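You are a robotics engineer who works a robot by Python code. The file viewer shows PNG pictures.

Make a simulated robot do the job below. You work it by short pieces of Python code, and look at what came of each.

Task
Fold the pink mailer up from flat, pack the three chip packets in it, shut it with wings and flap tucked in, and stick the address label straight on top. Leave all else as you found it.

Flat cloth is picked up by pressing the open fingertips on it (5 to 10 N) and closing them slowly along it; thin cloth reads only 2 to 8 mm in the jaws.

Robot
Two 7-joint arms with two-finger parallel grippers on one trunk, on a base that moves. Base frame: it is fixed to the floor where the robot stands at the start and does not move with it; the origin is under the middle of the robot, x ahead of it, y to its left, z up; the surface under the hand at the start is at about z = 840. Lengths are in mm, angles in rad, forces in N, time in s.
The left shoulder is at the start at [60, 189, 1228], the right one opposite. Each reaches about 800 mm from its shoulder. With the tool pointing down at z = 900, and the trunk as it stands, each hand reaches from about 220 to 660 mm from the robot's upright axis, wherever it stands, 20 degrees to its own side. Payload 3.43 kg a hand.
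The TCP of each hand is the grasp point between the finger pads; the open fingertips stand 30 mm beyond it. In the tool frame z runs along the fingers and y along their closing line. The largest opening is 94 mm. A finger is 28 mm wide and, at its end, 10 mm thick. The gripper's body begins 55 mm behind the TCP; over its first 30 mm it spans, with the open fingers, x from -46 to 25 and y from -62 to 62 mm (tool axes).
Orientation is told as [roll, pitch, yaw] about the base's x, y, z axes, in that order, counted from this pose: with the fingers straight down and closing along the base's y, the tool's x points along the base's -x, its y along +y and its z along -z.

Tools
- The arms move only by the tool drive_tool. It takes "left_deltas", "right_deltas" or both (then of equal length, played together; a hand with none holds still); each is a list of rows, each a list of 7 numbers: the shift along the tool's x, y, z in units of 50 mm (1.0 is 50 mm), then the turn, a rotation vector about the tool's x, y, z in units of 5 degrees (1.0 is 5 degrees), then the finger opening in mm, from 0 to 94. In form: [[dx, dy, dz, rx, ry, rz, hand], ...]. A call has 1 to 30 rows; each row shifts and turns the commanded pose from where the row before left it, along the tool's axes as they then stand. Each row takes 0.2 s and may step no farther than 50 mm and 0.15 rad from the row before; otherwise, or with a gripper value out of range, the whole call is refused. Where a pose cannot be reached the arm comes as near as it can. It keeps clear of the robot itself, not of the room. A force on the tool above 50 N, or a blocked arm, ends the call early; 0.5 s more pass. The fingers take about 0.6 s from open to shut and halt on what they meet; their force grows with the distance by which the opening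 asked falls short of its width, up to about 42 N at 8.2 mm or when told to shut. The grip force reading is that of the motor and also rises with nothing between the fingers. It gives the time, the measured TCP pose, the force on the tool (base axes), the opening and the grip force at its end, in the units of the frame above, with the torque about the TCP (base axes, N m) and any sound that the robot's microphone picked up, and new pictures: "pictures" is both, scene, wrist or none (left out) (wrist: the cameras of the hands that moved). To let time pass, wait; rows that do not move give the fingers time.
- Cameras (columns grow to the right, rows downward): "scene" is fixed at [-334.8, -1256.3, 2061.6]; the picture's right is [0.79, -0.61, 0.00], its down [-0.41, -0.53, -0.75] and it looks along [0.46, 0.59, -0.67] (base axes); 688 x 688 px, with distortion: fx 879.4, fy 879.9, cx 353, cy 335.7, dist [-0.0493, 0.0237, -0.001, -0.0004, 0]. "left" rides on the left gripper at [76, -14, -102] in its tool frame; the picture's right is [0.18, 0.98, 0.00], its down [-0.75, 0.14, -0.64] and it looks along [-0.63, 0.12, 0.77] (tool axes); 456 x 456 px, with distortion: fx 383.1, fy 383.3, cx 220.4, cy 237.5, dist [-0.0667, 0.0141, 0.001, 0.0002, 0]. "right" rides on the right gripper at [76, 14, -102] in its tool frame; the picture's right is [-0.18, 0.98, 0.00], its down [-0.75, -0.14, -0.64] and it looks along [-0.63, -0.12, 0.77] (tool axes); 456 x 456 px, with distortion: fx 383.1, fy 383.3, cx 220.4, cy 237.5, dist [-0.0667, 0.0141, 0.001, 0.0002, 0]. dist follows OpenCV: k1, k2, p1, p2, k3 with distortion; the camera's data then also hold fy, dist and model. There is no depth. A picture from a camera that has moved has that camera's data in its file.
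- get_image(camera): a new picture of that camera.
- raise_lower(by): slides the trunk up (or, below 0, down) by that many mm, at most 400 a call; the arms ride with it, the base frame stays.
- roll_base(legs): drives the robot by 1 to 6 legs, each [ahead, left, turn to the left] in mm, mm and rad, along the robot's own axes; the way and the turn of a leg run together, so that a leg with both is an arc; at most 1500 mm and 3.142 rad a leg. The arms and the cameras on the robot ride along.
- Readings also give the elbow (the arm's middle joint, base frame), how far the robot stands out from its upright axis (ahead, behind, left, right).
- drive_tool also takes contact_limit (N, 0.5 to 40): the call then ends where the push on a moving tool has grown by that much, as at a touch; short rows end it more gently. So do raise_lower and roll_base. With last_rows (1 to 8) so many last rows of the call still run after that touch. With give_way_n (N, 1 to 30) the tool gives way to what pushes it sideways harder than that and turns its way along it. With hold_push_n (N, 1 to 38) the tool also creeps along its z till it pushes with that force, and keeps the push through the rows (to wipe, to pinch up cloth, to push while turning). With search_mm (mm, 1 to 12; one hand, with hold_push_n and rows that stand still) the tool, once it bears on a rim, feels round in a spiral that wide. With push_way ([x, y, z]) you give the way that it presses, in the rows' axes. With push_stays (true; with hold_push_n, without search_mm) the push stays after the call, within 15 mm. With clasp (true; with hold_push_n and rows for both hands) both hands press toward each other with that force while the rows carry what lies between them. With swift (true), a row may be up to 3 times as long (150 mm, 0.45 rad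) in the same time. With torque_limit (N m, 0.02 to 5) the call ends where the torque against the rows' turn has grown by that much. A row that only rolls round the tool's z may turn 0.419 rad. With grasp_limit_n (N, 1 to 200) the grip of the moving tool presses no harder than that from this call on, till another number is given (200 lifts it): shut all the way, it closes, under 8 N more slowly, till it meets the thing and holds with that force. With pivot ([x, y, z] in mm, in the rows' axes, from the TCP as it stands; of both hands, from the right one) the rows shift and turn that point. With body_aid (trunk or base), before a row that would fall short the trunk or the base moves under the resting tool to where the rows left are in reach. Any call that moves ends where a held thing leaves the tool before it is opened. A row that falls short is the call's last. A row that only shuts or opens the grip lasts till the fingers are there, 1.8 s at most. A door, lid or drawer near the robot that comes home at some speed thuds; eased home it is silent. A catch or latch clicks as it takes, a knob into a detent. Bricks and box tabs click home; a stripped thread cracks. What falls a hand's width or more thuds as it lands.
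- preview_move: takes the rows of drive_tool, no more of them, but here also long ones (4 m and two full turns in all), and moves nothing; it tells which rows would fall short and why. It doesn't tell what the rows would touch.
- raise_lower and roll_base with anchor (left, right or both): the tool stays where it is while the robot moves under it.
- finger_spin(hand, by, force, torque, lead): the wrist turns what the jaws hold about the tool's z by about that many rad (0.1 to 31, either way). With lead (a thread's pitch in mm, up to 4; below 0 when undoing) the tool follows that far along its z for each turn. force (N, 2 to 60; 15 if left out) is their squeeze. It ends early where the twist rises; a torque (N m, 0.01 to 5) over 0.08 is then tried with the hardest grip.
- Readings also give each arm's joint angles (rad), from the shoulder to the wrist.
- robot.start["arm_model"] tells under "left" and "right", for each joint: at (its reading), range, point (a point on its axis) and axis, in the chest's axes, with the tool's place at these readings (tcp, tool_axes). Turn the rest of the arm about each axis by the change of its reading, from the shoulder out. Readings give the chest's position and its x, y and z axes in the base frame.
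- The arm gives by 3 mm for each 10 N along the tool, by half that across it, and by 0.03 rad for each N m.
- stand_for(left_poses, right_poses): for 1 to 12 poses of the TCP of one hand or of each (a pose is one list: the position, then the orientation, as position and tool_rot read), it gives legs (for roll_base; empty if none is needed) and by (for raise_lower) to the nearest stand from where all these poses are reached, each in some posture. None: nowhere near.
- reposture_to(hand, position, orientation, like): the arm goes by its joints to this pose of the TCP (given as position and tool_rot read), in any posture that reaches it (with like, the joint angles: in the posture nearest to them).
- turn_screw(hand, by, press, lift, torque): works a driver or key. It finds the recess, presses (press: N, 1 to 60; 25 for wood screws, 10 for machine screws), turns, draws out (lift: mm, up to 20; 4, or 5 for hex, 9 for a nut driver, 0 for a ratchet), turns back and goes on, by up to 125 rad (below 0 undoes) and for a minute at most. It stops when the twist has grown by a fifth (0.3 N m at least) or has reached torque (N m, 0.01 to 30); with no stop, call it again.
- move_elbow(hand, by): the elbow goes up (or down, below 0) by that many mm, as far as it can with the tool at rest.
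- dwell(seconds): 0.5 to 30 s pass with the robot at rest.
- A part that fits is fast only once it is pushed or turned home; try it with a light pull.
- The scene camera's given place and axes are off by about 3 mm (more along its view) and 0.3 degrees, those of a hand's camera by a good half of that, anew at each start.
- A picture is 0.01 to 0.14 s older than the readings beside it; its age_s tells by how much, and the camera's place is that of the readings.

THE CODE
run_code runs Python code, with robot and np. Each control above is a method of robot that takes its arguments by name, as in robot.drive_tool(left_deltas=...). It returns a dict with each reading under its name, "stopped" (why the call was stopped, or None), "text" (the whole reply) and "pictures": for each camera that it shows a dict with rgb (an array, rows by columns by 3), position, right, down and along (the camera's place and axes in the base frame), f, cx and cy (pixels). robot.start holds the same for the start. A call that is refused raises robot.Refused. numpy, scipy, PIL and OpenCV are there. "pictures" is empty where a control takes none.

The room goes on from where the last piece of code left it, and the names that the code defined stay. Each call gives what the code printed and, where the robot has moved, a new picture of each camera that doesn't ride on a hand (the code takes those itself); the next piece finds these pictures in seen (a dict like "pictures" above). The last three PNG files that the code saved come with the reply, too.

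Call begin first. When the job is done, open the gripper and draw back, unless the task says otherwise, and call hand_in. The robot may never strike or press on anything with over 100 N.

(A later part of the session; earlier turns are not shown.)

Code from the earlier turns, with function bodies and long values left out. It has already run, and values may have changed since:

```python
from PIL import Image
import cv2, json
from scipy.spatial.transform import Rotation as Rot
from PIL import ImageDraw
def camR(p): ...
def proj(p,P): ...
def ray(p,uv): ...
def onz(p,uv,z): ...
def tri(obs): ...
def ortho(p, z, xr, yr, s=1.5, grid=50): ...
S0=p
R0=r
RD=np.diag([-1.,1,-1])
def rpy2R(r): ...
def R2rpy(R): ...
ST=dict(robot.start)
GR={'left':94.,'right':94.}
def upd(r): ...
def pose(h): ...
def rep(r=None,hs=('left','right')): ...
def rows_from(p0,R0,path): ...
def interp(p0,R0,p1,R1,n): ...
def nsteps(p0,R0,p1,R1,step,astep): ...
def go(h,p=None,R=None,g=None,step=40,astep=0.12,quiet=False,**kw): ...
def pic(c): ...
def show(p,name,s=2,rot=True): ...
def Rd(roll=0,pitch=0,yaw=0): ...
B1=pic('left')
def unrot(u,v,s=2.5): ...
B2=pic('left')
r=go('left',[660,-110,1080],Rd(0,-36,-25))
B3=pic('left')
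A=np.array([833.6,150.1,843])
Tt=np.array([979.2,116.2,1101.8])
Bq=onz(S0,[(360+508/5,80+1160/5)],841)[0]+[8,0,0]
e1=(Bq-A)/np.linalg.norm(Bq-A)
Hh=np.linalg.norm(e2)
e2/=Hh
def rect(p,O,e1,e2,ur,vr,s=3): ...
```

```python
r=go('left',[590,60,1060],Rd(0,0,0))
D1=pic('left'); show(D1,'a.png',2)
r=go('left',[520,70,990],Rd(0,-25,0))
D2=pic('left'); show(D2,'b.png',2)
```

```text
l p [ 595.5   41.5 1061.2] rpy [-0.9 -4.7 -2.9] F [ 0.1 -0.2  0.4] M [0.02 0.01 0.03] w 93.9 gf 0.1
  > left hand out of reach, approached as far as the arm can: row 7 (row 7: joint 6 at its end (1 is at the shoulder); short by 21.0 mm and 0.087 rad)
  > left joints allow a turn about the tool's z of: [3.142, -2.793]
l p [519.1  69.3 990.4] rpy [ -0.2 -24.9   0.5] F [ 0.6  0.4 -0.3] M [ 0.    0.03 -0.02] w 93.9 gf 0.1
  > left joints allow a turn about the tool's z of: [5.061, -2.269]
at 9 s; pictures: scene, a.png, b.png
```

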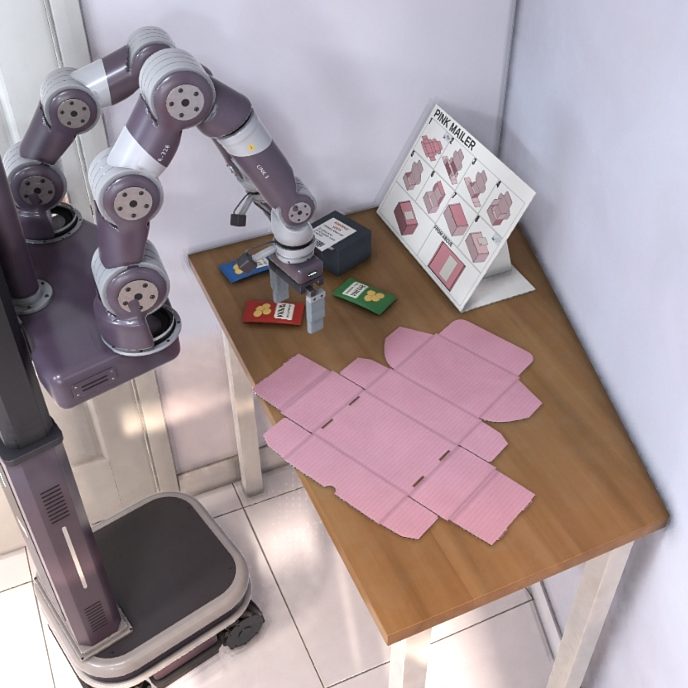

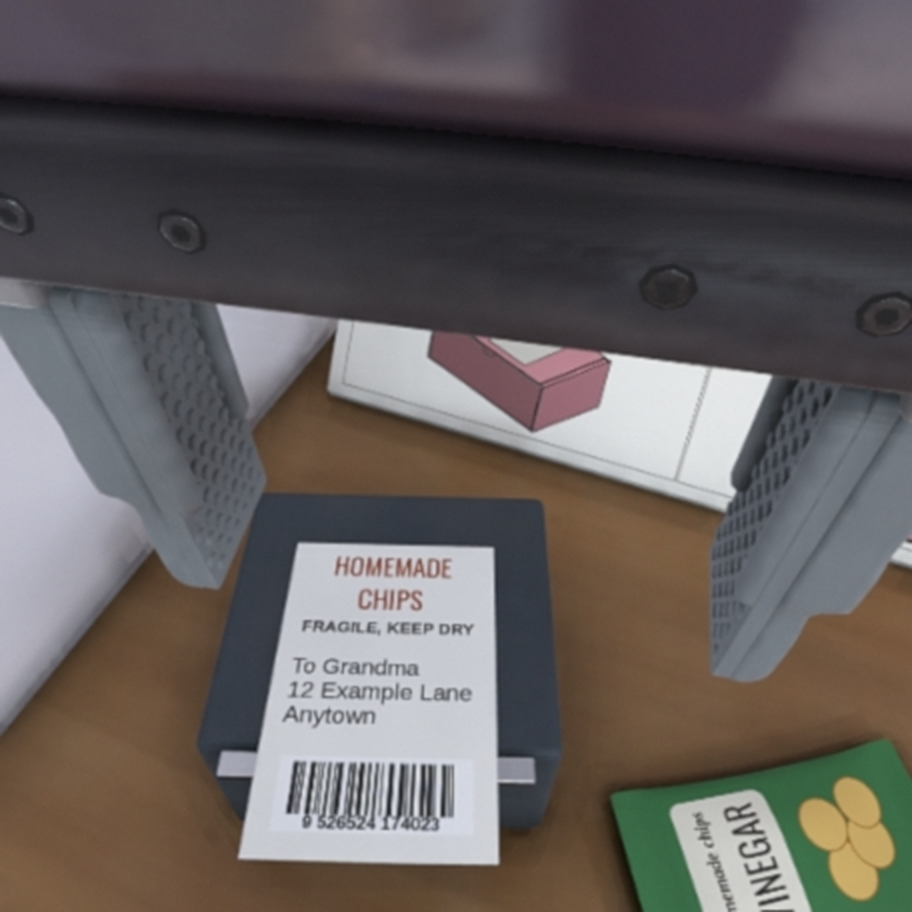

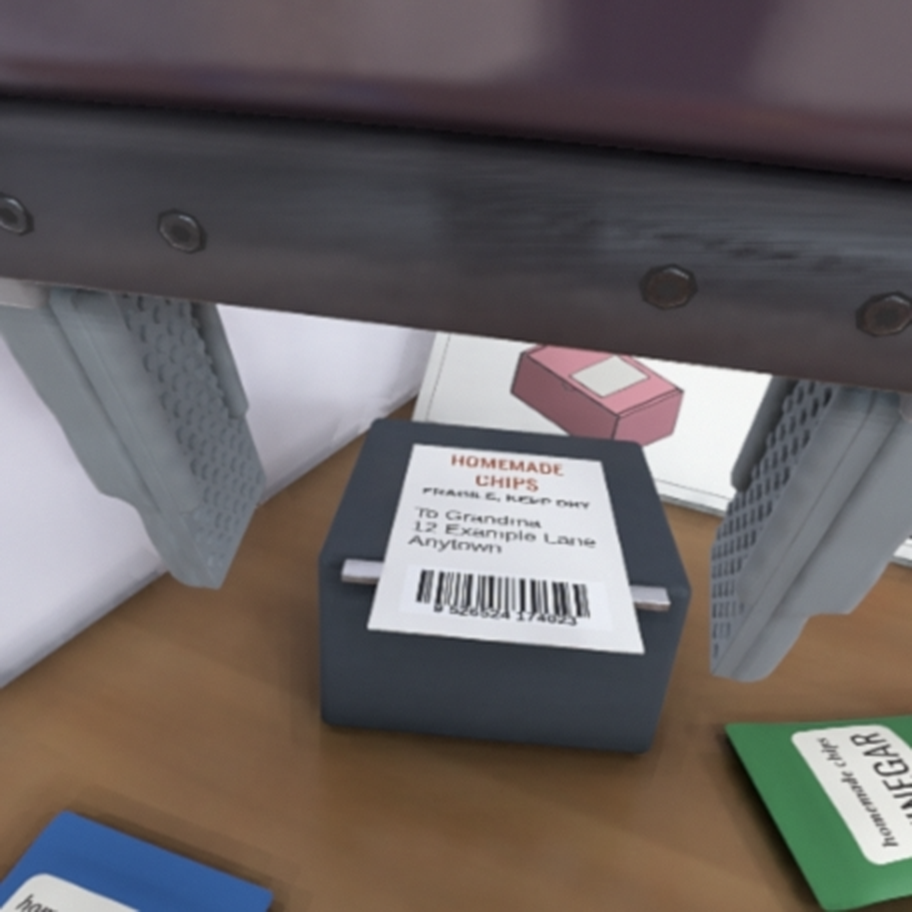

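```python
print(onz(S0,[(389,641),(668,522),(188,255)],840), onz(S0,[(248,494)],0))
r=go('left',[340,150,1090],Rd(0,0,0))
r=go('right',[340,-190,1090],Rd(0,0,0))
r=upd(robot.roll_base(legs=[[-95,0,0],[0,-355,0],[0,0,-0.2114]]))
print(r['text'])
```

```text
[[ 124.17 -755.29  840.  ]
 [ 636.49 -879.55  840.  ]
 [ 376.33  282.99  840.  ]] [[412.65 205.68   0.  ]]
l p [ 338.9  150.4 1092. ] rpy [ 0.2 -0.2 -0.3] F [-0.6 -0.5  0.5] M [-0.01  0.    0.03] w 93.9 gf 0.1
  > left joints allow a turn about the tool's z of: [3.142, -2.793]
r p [ 340.7 -188.4 1088.7] rpy [ 0.  -0.1 -0.1] F [-0.5  0.5  0.5] M [-0.01  0.01  0.03] w 94.2 gf 0.1
  > right joints allow a turn about the tool's z of: [2.967, -2.967]
t: 16.0
left_position: [269.2, -276.8, 1092.6]
left_tool_rot: [0.003, 0.0, -0.222]
left_force: [-0.5, 0.7, 0.3]
left_moment: [0.02, -0.02, 0.0]
left_width: 93.9
left_grip_force: 0.1
left_joint angles: [-0.14, 0.38, -0.182, 2.457, -0.009, 0.485, 0.145]
left_elbow: [121.4, -221.5, 1521.7]
right_position: [196.8, -609.2, 1090.4]
right_tool_rot: [0.0, -0.002, -0.219]
right_force: [0.2, 0.1, 0.4]
right_moment: [-0.01, 0.01, 0.0]
right_width: 94.2
right_grip_force: 0.0
right_joint angles: [0.0, 0.134, 0.267, 2.224, 0.002, 0.513, 0.0]
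right_elbow: [35.5, -572.8, 1514.3]
trunk travel left (down, up): [-797.0, 193.0]
robot x, y, heading: [-93.6, -354.0, -0.217]
stands out: [387.0, 254.0, 263.0, 257.0]
chest position: [-93.8, -349.8, 1223.4]
chest axes: [[0.9762, -0.217, -0.0011], [0.217, 0.9762, -0.0004], [0.0011, 0.0001, 1.0]]
at 16 s; pictures: scene
```

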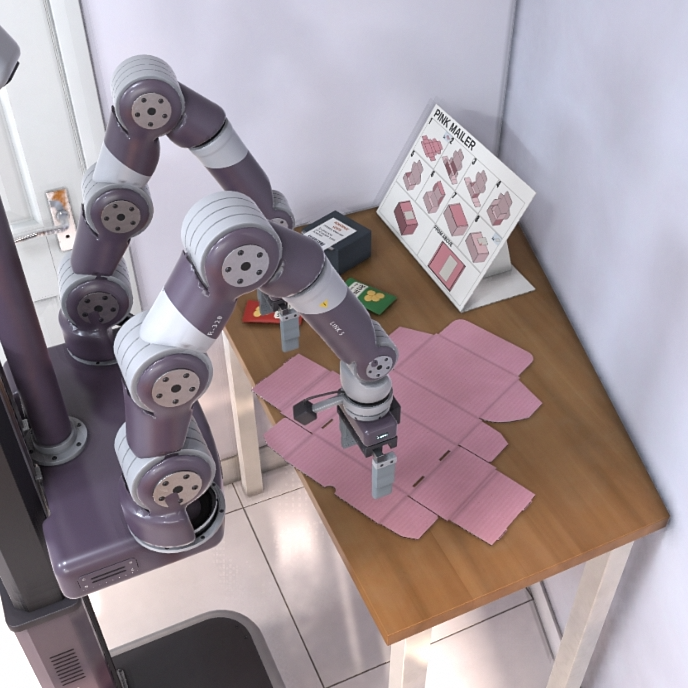

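```python
PL=[];PR=[]
r=go('left',[360,-250,1090],Rd(0,10,0)); PL.append(pic('left'))
r=go('right',[330,-560,1090],Rd(0,10,-10)); PR.append(pic('right'))
r=go('left',[480,-260,1040],Rd(0,0,0)); PL.append(pic('left'))
r=go('right',[470,-540,1040],Rd(0,0,-10)); PR.append(pic('right'))
def mosaic(ps,name,s=1.5,cols=2):
    ims=[Image.fromarray(p['rgb']).rotate(180).resize((int(456*s),int(456*s)),Image.LANCZOS) for p in ps]
    W=ims[0].width; rows=(len(ims)+cols-1)//cols
    M=Image.new('RGB',(W*cols,W*rows))
    for i,im in enumerate(ims): M.paste(im,((i%cols)*W,(i//cols)*W))
    M.save(name)
mosaic([PL[1],PR[1],PL[0],PR[0]],'a.png',1.7)
```

```text
l p [ 360.1 -251.  1089.7] rpy [ 0.1 10.  -0.1] F [-0.2  0.1  0.1] M [-0.03 -0.01  0.01] w 93.9 gf 0.1
  > left joints allow a turn about the tool's z of: [3.142, -2.793]
r p [ 327.5 -560.7 1088.2] rpy [ -0.2   9.6 -10.3] F [-0.2  0.  -0.8] M [0.01 0.03 0.01] w 94.2 gf 0.0
  > right hand out of reach, approached as far as the arm can: row 4 (row 4: joint 6 at its end (1 is at the shoulder); short by 5.0 mm and 0.0 rad)
  > right joints allow a turn about the tool's z of: [2.793, -3.142]
l p [ 478.9 -260.1 1041.2] rpy [-0.2  0.  -0.1] F [ 0.3  0.4 -0.5] M [ 0.02 -0.02  0.01] w 93.9 gf 0.2
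  > left joints allow a turn about the tool's z of: [3.142, -2.793]
r p [ 397.2 -550.8 1062.3] rpy [  0.3   4.8 -10.3] F [0.3 0.4 0.1] M [-0.01 -0.01  0.01] w 94.2 gf 0.0
  > right hand out of reach, approached as far as the arm can: row 3 (row 3: joint 6 at its end (1 is at the shoulder); short by 39.0 mm and 0.035 rad)
  > right joints allow a turn about the tool's z of: [2.793, -3.142]
at 22 s; pictures: scene, a.png
```

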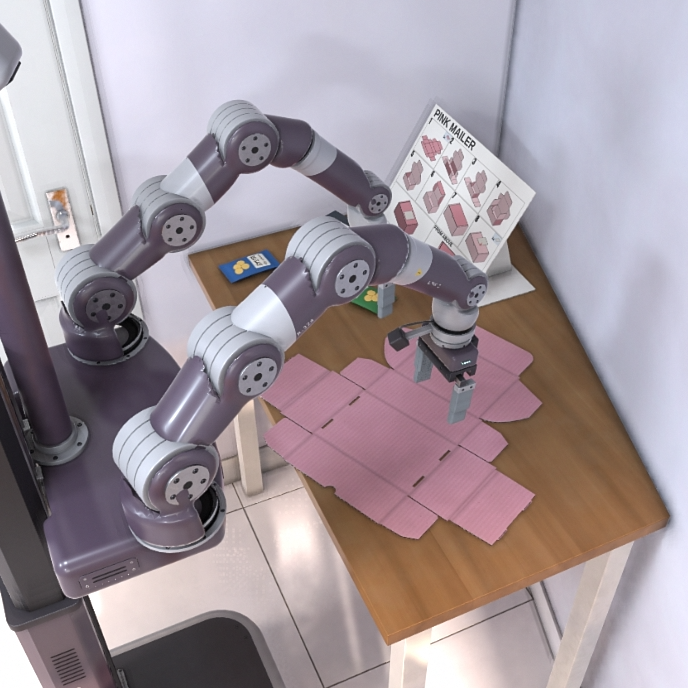

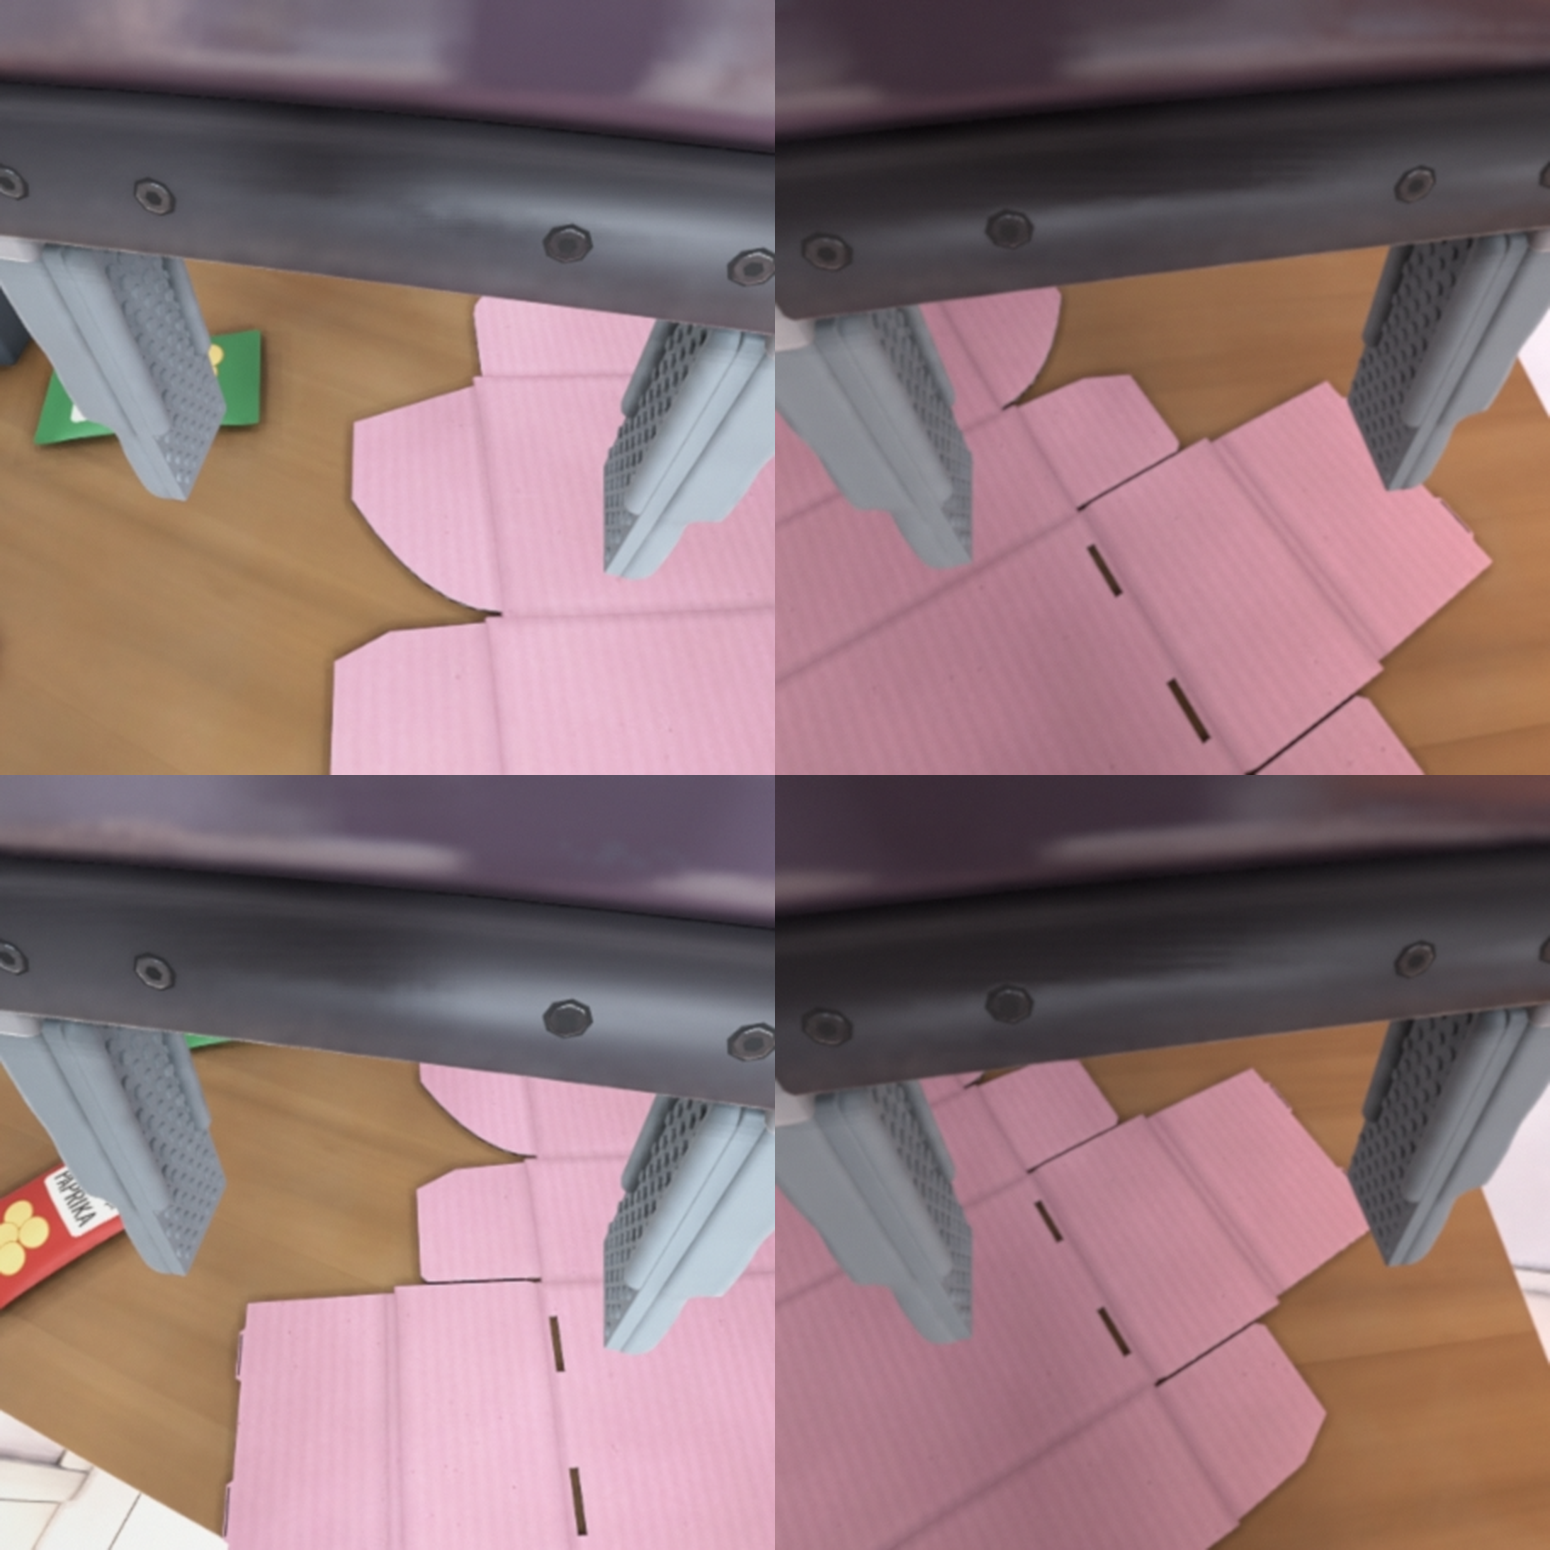

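```python
def mz(i,u,v,s=1.7,cols=2):
    W=int(456*s); u-= (i%cols)*W; v-=(i//cols)*W
    return ((W-u)/s-0.5,(W-v)/s-0.5)
for nm,p_,uv in [('L slot back',PL[0],mz(2,557,1344)),('L slot front',PL[0],mz(2,578,1501)),('R slot back',PR[0],mz(3,1049,1221)),('R slot front',PR[0],mz(3,1114,1331)),('R slot back',PR[1],mz(1,1105,570)),('R slot front',PR[1],mz(1,1189,710))]:
    print(nm,onz(p_,[uv],841))
print(onz(R0,[((1172-912)/2-.5,128/2-.5),((1253-912)/2-.5,281/2-.5)],841))
def Rz(a): return Rot.from_euler('z',a,degrees=True).as_matrix()
def orthoF(p,O,ang,z,xr,yr,s=2,grid=25):
    Rr=Rz(ang)
    im=rect(p,np.array([O[0],O[1],z]),-Rr[:,1],Rr[:,0],(-yr[1],-yr[0]),xr,s)
    d=ImageDraw.Draw(im,'RGBA')
    if grid:
        for x in range(int(np.ceil(xr[0]/grid))*grid,int(xr[1]),grid):
            v=(xr[1]-x)*s; d.line([0,v,im.width,v],fill=(0,255,255,60)); d.text((2,v),str(x),fill=(0,0,255,255))
        for y in range(int(np.ceil(yr[0]/grid))*grid,int(yr[1]),grid):
            u=(yr[1]-y)*s; d.line([u,0,u,im.height],fill=(0,255,255,60)); d.text((u+2,2),str(y),fill=(0,0,255,255))
    return im
```

```text
L slot back [[ 396.18 -324.13  841.  ]]
L slot front [[ 320.16 -340.04  841.  ]]
R slot back [[ 444.11 -533.27  841.  ]]
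R slot front [[ 367.82 -549.33  841.  ]]
R slot back [[ 445.21 -534.03  841.  ]]
R slot front [[ 368.93 -550.16  841.  ]]
[[ 324.12 -340.08  841.  ]
 [ 400.7  -324.37  841.  ]]
at 22 s; pictures: none, as the robot has not moved
```

```python
from scipy.optimize import least_squares
AM=robot.start['arm_model']
def chest(): return np.array(ST['chest position'],float),np.array(ST['chest axes'],float).T
def rotm(a,t):
    K=np.array([[0,-a[2],a[1]],[a[2],0,-a[0]],[-a[1],a[0],0]]); return np.eye(3)+np.sin(t)*K+(1-np.cos(t))*K@K
for h in AM:
    m=AM[h]; m['P']=np.array(m['point']); m['A']=np.array(m['axis']); m['A']/=np.linalg.norm(m['A'],axis=1)[:,None]; m['lo'],m['hi']=np.array(m['range']).T
def fk(h,q,ch=None,full=False):
    m=AM[h]; cp,cR=ch or chest(); R=cR.copy(); t=cp.copy(); pts=[];axs=[]
    for i in range(7):
        pts.append(R@m['P'][i]+t); axs.append(R@m['A'][i])
        Ri=rotm(m['A'][i],q[i]-m['at'][i]); t=t+R@(m['P'][i]-Ri@m['P'][i]); R=R@Ri
    p=R@np.array(m['tcp'])+t; Rt=R@np.array(m['tool_axes']).T
    return (p,Rt,np.array(pts),np.array(axs)) if full else (p,Rt)
for h in('left','right'):
    p_,R_,pts,_=fk(h,ST[h+'_joint angles'],full=True); print(p_,ST[h+'_position'],R2rpy(R_),ST[h+'_tool_rot'],pts[3],ST[h+'_elbow'])
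print(ST['chest axes'],ST['robot x, y, heading'])
```

```text
[ 477.88 -258.41 1042.89] [478.9, -260.1, 1041.2] [-0.01 -0.    0.  ] [-0.003, -0.002, -0.001] [ 263.02 -221.17 1412.84] [263.9, -218.6, 1411.4]
[ 396.47 -548.82 1064.71] [397.2, -550.8, 1062.3] [ 0.    0.08 -0.18] [0.005, 0.083, -0.179] [ 180.91 -549.58 1412.89] [176.4, -550.8, 1413.6]
[[0.9763, -0.2162, -0.0019], [0.2162, 0.9763, -0.0002], [0.0019, -0.0002, 1.0]] [-93.6, -354.0, -0.217]
at 22 s; pictures: none, as the robot has not moved
```

```python
SL=np.array([[399,-324.3,841],[322.5,-340,841],[444,-533.7,841],[367.5,-549.7,841]])
CAL={'left':[PL[0]],'right':[PR[0],PR[1]]}
CALP={'left':[],'right':[]}
def look_pose(T,R,dist):
    # put T in the middle of the free part of the picture
    d=R@np.array([-np.sin(np.radians(21)),0,np.cos(np.radians(21))])
    cam=np.array(T)-d*dist
    return cam-R@np.array([76,0,-102])
r=go('right',[250,-650,1050],Rd(0,0,-13))
T=(SL[0]+SL[1])/2
for (ro,pi,ya,di) in [(0,0,0,260),(0,0,-50,260),(0,10,-100,250),(0,10,45,250),(0,10,90,260),(0,-20,0,270)]:
    R=Rd(ro,pi,ya); r=go('left',look_pose(T,R,di),R); CALP['left'].append((pic('left'),pose('left')))
r=go('left',[340,-170,1050],Rd(0,0,-13))
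T=(SL[2]+SL[3])/2
for (ro,pi,ya,di) in [(0,0,0,260),(0,0,-50,260),(0,10,-100,250),(0,10,45,250),(0,10,80,260),(0,-20,0,270)]:
    R=Rd(ro,pi,ya); r=go('right',look_pose(T,R,di),R); CALP['right'].append((pic('right'),pose('right')))
mosaic([c[0] for c in CALP['left']+CALP['right']],'a.png',0.9,4)
```

```text
r p [ 248.3 -648.7 1050.5] rpy [  0.   -0.2 -12.9] F [-1.3 -0.2  0.4] M [0.02 0.02 0.01] w 94.2 gf 0.0
  > right joints allow a turn about the tool's z of: [2.967, -2.793]
l p [ 344.2 -331.1  983. ] rpy [ 0.2 -0.3  0.2] F [ 0.2 -0.2  0.7] M [-0.01  0.01  0.02] w 93.9 gf 0.2
  > left joints allow a turn about the tool's z of: [3.316, -2.618]
l p [ 348.8 -318.8  980.1] rpy [ -0.1   0.1 -50.2] F [ 0.9  0.3 -0.8] M [-0.02  0.01  0.04] w 93.9 gf 0.1
  > left joints allow a turn about the tool's z of: [2.443, -3.491]
l p [ 359.  -342.1  972.2] rpy [  -0.3    9.9 -100. ] F [-0.3 -0.4 -0.5] M [ 0.    0.01 -0.02] w 93.9 gf 0.0
  > left joints allow a turn about the tool's z of: [2.094, -3.84]
l p [ 366.9 -324.6  972.4] rpy [ 0.2 10.1 45.3] F [-0.7  0.7  0. ] M [ 0.    0.06 -0.03] w 93.9 gf 0.0
  > left joints allow a turn about the tool's z of: [3.84, -2.094]
l p [ 359.2 -325.9  982.9] rpy [-0.2 10.  90. ] F [-0.2  0.1  0.9] M [-0.01  0.03 -0.02] w 93.9 gf 0.3
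  > left joints allow a turn about the tool's z of: [4.538, -1.571]
l p [ 290.8 -328.9  975.2] rpy [  0.  -19.9  -0.6] F [ 0.1 -0.4 -1. ] M [ 0.    0.01 -0.02] w 93.9 gf 0.1
  > left joints allow a turn about the tool's z of: [6.109, -1.571]
l p [ 338.7 -171.9 1050.4] rpy [ -0.2  -0.2 -12.8] F [0.4 0.5 0.6] M [-0.03 -0.01 -0.02] w 93.9 gf 0.0
  > left joints allow a turn about the tool's z of: [2.793, -3.142]
r p [ 385.6 -540.8  981.4] rpy [-0.1  0.3  0.1] F [ 0.1  0.4 -0.4] M [ 0.    0.   -0.01] w 94.2 gf 0.1
  > right joints allow a turn about the tool's z of: [2.967, -2.967]
r p [ 398.6 -530.   982.7] rpy [  0.1  -0.1 -50. ] F [-0.1 -0.9  0.7] M [-0.02 -0.01  0.04] w 94.2 gf 0.0
  > right joints allow a turn about the tool's z of: [2.094, -3.84]
r p [ 404.6 -551.7  973.1] rpy [   0.1   10.1 -100. ] F [0.6 0.4 0.3] M [-0.03  0.03 -0.01] w 94.2 gf 0.0
  > right joints allow a turn about the tool's z of: [1.571, -4.363]
r p [ 413.  -535.1  971.5] rpy [ 0.  10.1 45.2] F [ 0.3 -0.6  0.1] M [-0.01  0.01 -0.04] w 94.2 gf 0.0
  > right joints allow a turn about the tool's z of: [3.491, -2.269]
r p [ 405.7 -533.1  982.4] rpy [ 0.1  9.8 80. ] F [ 0.2  0.1 -0.2] M [0.01 0.02 0.  ] w 94.2 gf 0.0
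  > right joints allow a turn about the tool's z of: [4.014, -1.745]
r p [ 334.4 -542.1  974.8] rpy [  0.2 -20.1  -0.3] F [0.5 0.5 0.8] M [0.03 0.   0.01] w 94.2 gf 0.2
  > right joints allow a turn about the tool's z of: [5.76, -2.967]
at 59 s; pictures: scene, a.png
```

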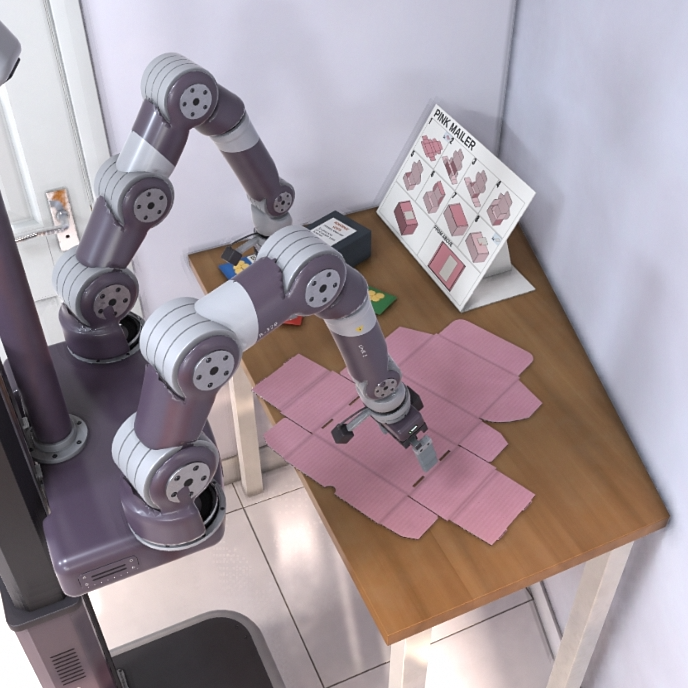

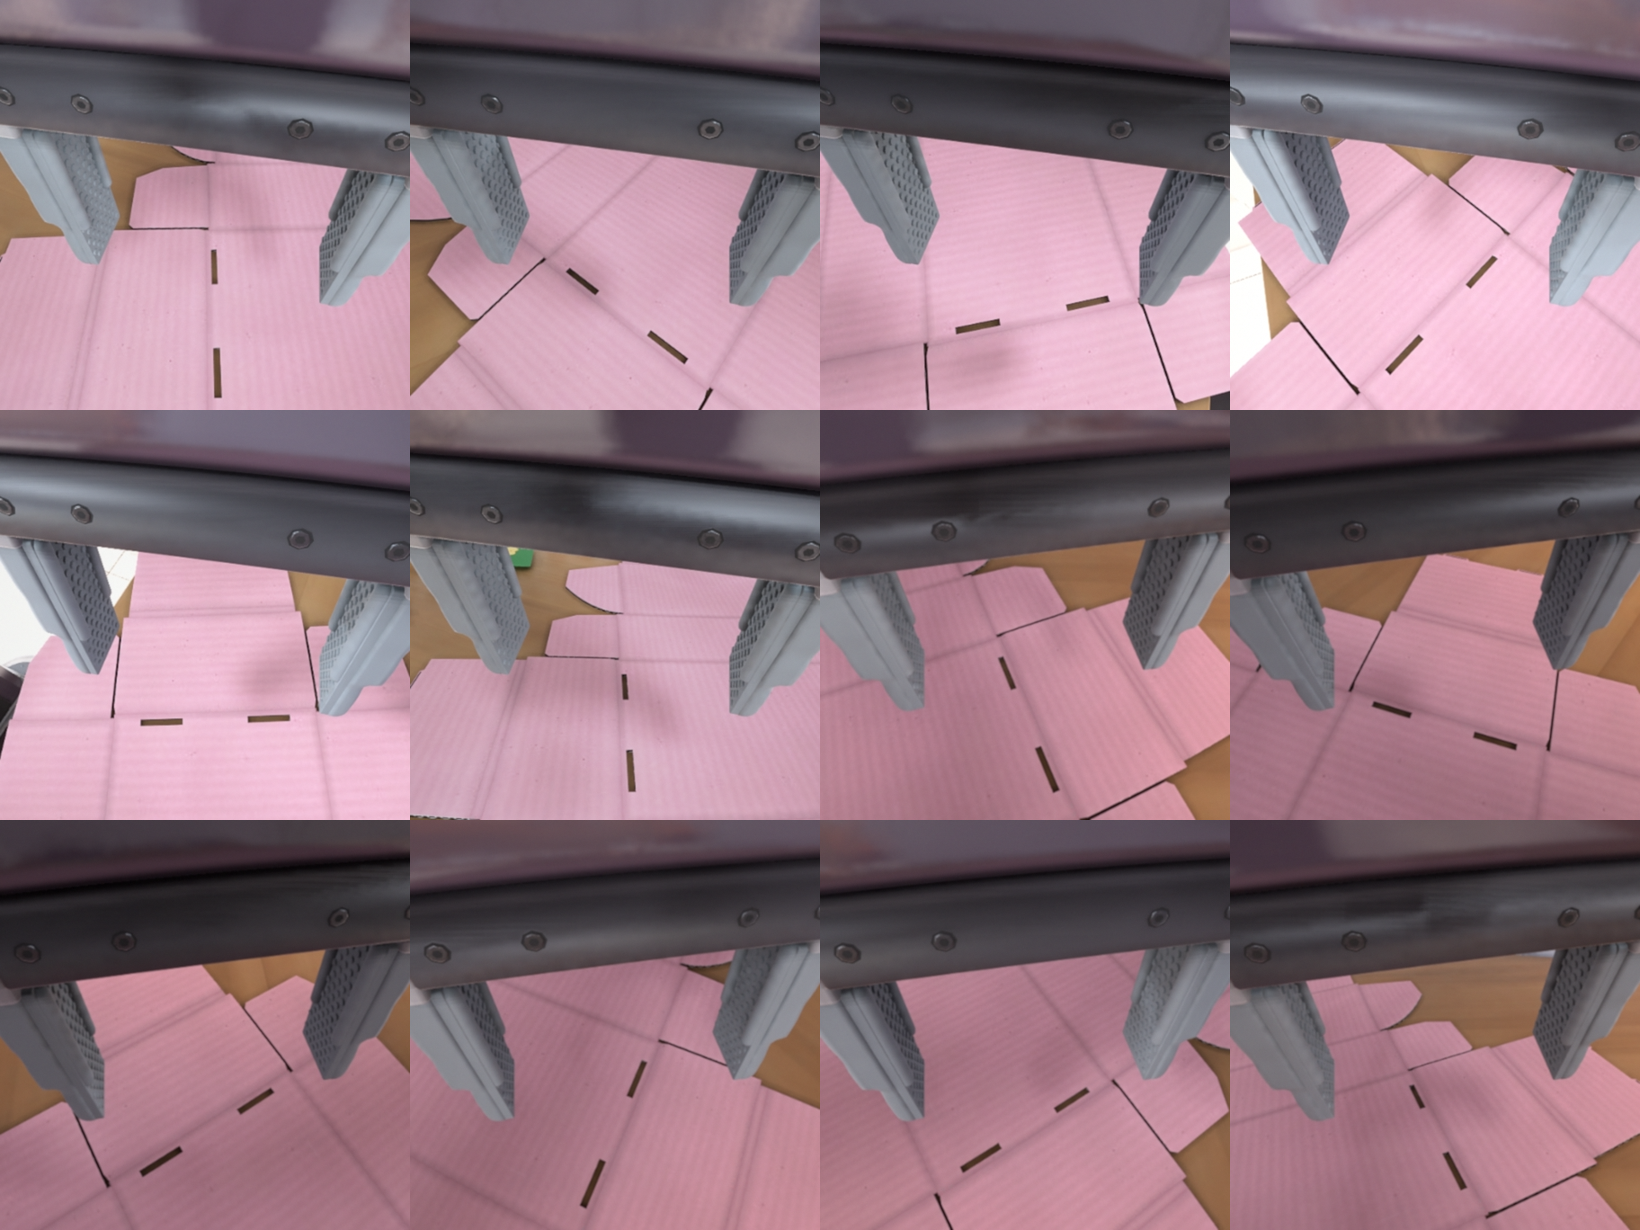

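```python
from scipy import ndimage as ndi
def blob(p,P,rad=26):
    uv=proj(p,P); g=p['rgb'][...,0].astype(float)+p['rgb'][...,2]
    bg=ndi.median_filter(g,25); d=np.clip(1-g/bg,0,1)
    lab,n=ndi.label(d>0.25)
    best=None
    for i in range(1,n+1):
        m=lab==i
        if not 40<m.sum()<600: continue
        c=np.array(ndi.center_of_mass(m))[::-1]
        if np.linalg.norm(c-uv)<rad and (best is None or np.linalg.norm(c-uv)<np.linalg.norm(best-uv)): best=c
    return best
OBS=[]
for h,ids in(('left',(0,1)),('right',(2,3))):
    for p_ in [c[0] for c in CALP[h]]+CAL[h]:
        for i in ids:
            c=blob(p_,SL[i])
            if c is not None: OBS.append((h,p_,i,c))
for i in(0,1): OBS.append(('right',R0,i,blob(R0,SL[i])))
print(len(OBS))
def corr(p,c):
    q=dict(p); R=camR(p); q['position']=p['position']+R.T@c[:3]
    R2=Rot.from_rotvec(c[3:6]).as_matrix()@R; q['right'],q['down'],q['along']=R2; return q
def res(x):
    C={'left':x[:6],'right':x[6:12]}; L=np.c_[x[12:20].reshape(4,2),np.full(4,x[20])]
    r=[(proj(corr(p_,C[h]),L[i])-c)/0.8 for h,p_,i,c in OBS]
    return np.r_[np.ravel(r),x[:3]/2,x[3:6]/0.004,x[6:9]/2,x[9:12]/0.004]
x0=np.r_[np.zeros(12),SL[:,:2].ravel(),841]
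print(np.abs(res(x0)).mean())
so=least_squares(res,x0); print(so.x[:3],np.degrees(so.x[3:6]),so.x[6:9],np.degrees(so.x[9:12]),so.x[12:]); print(so.fun[:-12].reshape(-1,2).T*0.8)
r=go('right',[405,-480,900],Rd(0,0,12),g=0)
r=go('right',[405,-480,860],step=2,contact_limit=3); print(r['text'])
```

```text
32
1.7350886207111393
[-0.58  0.75  0.2 ] [ 0.1  -0.1  -0.05] [ 1.6   2.12 -2.51] [-0.38  0.23 -0.2 ] [ 396.7  -323.16  321.09 -339.19  443.05 -532.49  366.7  -548.26  843.08]
[[ 0.48  0.42  0.83 -0.03 -0.18  0.01 -1.43 -1.56  0.18  0.13  0.36  0.57  0.19  0.22  0.26  0.48 -0.   -0.52  0.83  0.77  0.69  0.69  0.53  0.19 -1.5  -1.84
  -0.12  0.04 -0.09 -0.12 -0.2  -0.33]
 [-1.04 -1.35 -0.17 -0.77  0.52  0.61  0.24  0.09 -0.33 -0.23  1.24  1.33 -0.37  0.36  0.03  0.11 -1.29 -1.29  0.59  0.73  1.42  1.61 -0.58 -0.24  0.42  0.27
   0.44  0.68 -0.65 -0.74 -1.26 -0.71]]
r p [ 355.9 -520.1  952. ] rpy [ -1.4 -14.3   4.1] F [ 0.4 -0.7 -0.1] M [-0.01  0.   -0.02] w 0.2 gf 32.3
  > right hand out of reach, approached as far as the arm can: row 2 (row 2: joint 5 at its end (1 is at the shoulder); short by 22.0 mm and 0.07 rad)
  > right joints allow a turn about the tool's z of: [5.76, -1.222]
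r p [ 397.5 -489.5  875.4] rpy [ -1.3 -14.2   4. ] F [-0.3 -0.3 -0.2] M [ 0.    0.   -0.03] w 0.2 gf 32.3
STOPPED stopped in row 18 (right hand): the force on the tool changed by as much as was asked; the commanded pose now lies on the row's line, as far along as the tool got
  > right joints allow a turn about the tool's z of: [5.76, -0.524]
  > stopped in row 18 (right hand): the force on the tool changed by as much as was asked; the commanded pose now lies on the row's line, as far along as the tool got
t: 72.8
left_position: [338.4, -171.2, 1052.3]
left_tool_rot: [-0.001, -0.002, -0.222]
left_force: [-0.3, 0.5, -0.7]
left_moment: [0.03, 0.0, 0.01]
left_width: 93.9
left_grip_force: 0.1
left_joint angles: [0.244, 0.407, 0.269, 2.047, 0.005, 0.414, -0.255]
left_elbow: [195.4, -177.1, 1490.8]
right_position: [397.5, -489.5, 875.4]
right_tool_rot: [-0.023, -0.248, 0.07]
right_force: [-0.3, -0.3, -0.2]
right_moment: [0.0, 0.0, -0.03]
right_width: 0.2
right_grip_force: 32.3
right_joint angles: [-0.361, 1.316, -0.213, 1.73, 2.55, -0.073, -2.48]
right_elbow: [231.9, -504.1, 1323.0]
right joints allow a turn about the tool's z of: [5.76, -0.524]
trunk travel left (down, up): [-814.0, 176.0]
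robot x, y, heading: [-93.6, -354.0, -0.217]
stands out: [543.0, 254.0, 332.0, 272.0]
chest position: [-92.1, -350.1, 1242.5]
chest axes: [[0.9764, -0.2161, -0.0021], [0.2161, 0.9764, -0.0008], [0.0022, 0.0003, 1.0]]
stopped in row 18 (right hand): the force on the tool changed by as much as was asked; the commanded pose now lies on the row's line, as far along as the tool got
at 73 s; pictures: scene
```

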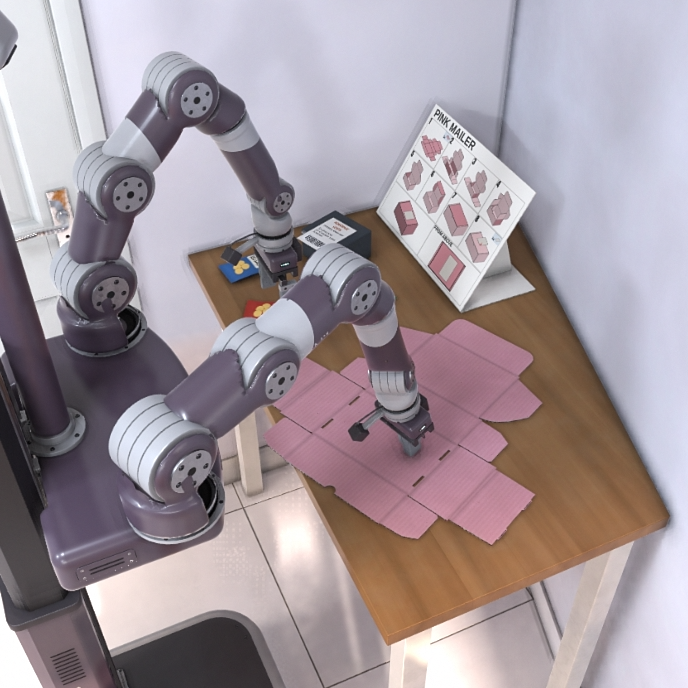

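```python
CC={'left':so.x[:6].copy(),'right':so.x[6:12].copy()}
_pic=lambda c: robot.get_image(camera=c)['pictures'][c]
def pic(c):
    p=_pic(c); return corr(p,CC[c]) if c in CC else p
r=go('right',pose('right')[0]+[0,0,70])
def repost(h,p,R,like=None):
    kw={} if like is None else {'like':[float(a) for a in like]}
    r=upd(robot.reposture_to(hand=h,position=[float(a) for a in p],orientation=[float(a) for a in R2rpy(R)],**kw)); rep(r,(h,)); print('  q',np.array(ST[h+'_joint angles'])); return r
repost('right',[330,-560,1000],Rd(0,0,0),[-0.2,0.6,0.3,1.8,0,0.5,0])
BO=np.array([381.9,-435.8]); BA=12.3
a=orthoF(corr(CALP['left'][0][0],CC['left']),BO,BA,843,(-160,200),(-20,300),3,25)
b=orthoF(corr(PL[1],CC['left']),BO,BA,843,(40,400),(-20,300),3,25)
M=Image.new('RGB',(a.width*2,a.height)); M.paste(a,(0,0)); M.paste(b,(a.width,0)); M.save('a.png')
a=orthoF(corr(PR[0],CC['right']),BO,BA,843,(-170,190),(-310,10),3,25)
b=orthoF(corr(CALP['right'][1][0],CC['right']),BO,BA,843,(-170,190),(-310,10),3,25)
M=Image.new('RGB',(a.width*2,a.height)); M.paste(a,(0,0)); M.paste(b,(a.width,0)); M.save('b.png')
```

```text
r p [ 394.9 -488.9  947.6] rpy [ -1.3 -14.3   4. ] F [-0.1 -0.6 -0.4] M [-0.01  0.01 -0.01] w 0.2 gf 32.7
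  > right joints allow a turn about the tool's z of: [5.76, -0.175]
r p [ 329.6 -559.8  997.8] rpy [-0.1  0.1  0.1] F [-1.3 -0.6 -1. ] M [ 0.   -0.11  0.  ] w 0.2 gf 32.4
  q [-0.19  1.04 -0.48  2.11  0.    0.47 -0.03]
at 77 s; pictures: scene, a.png, b.png
```

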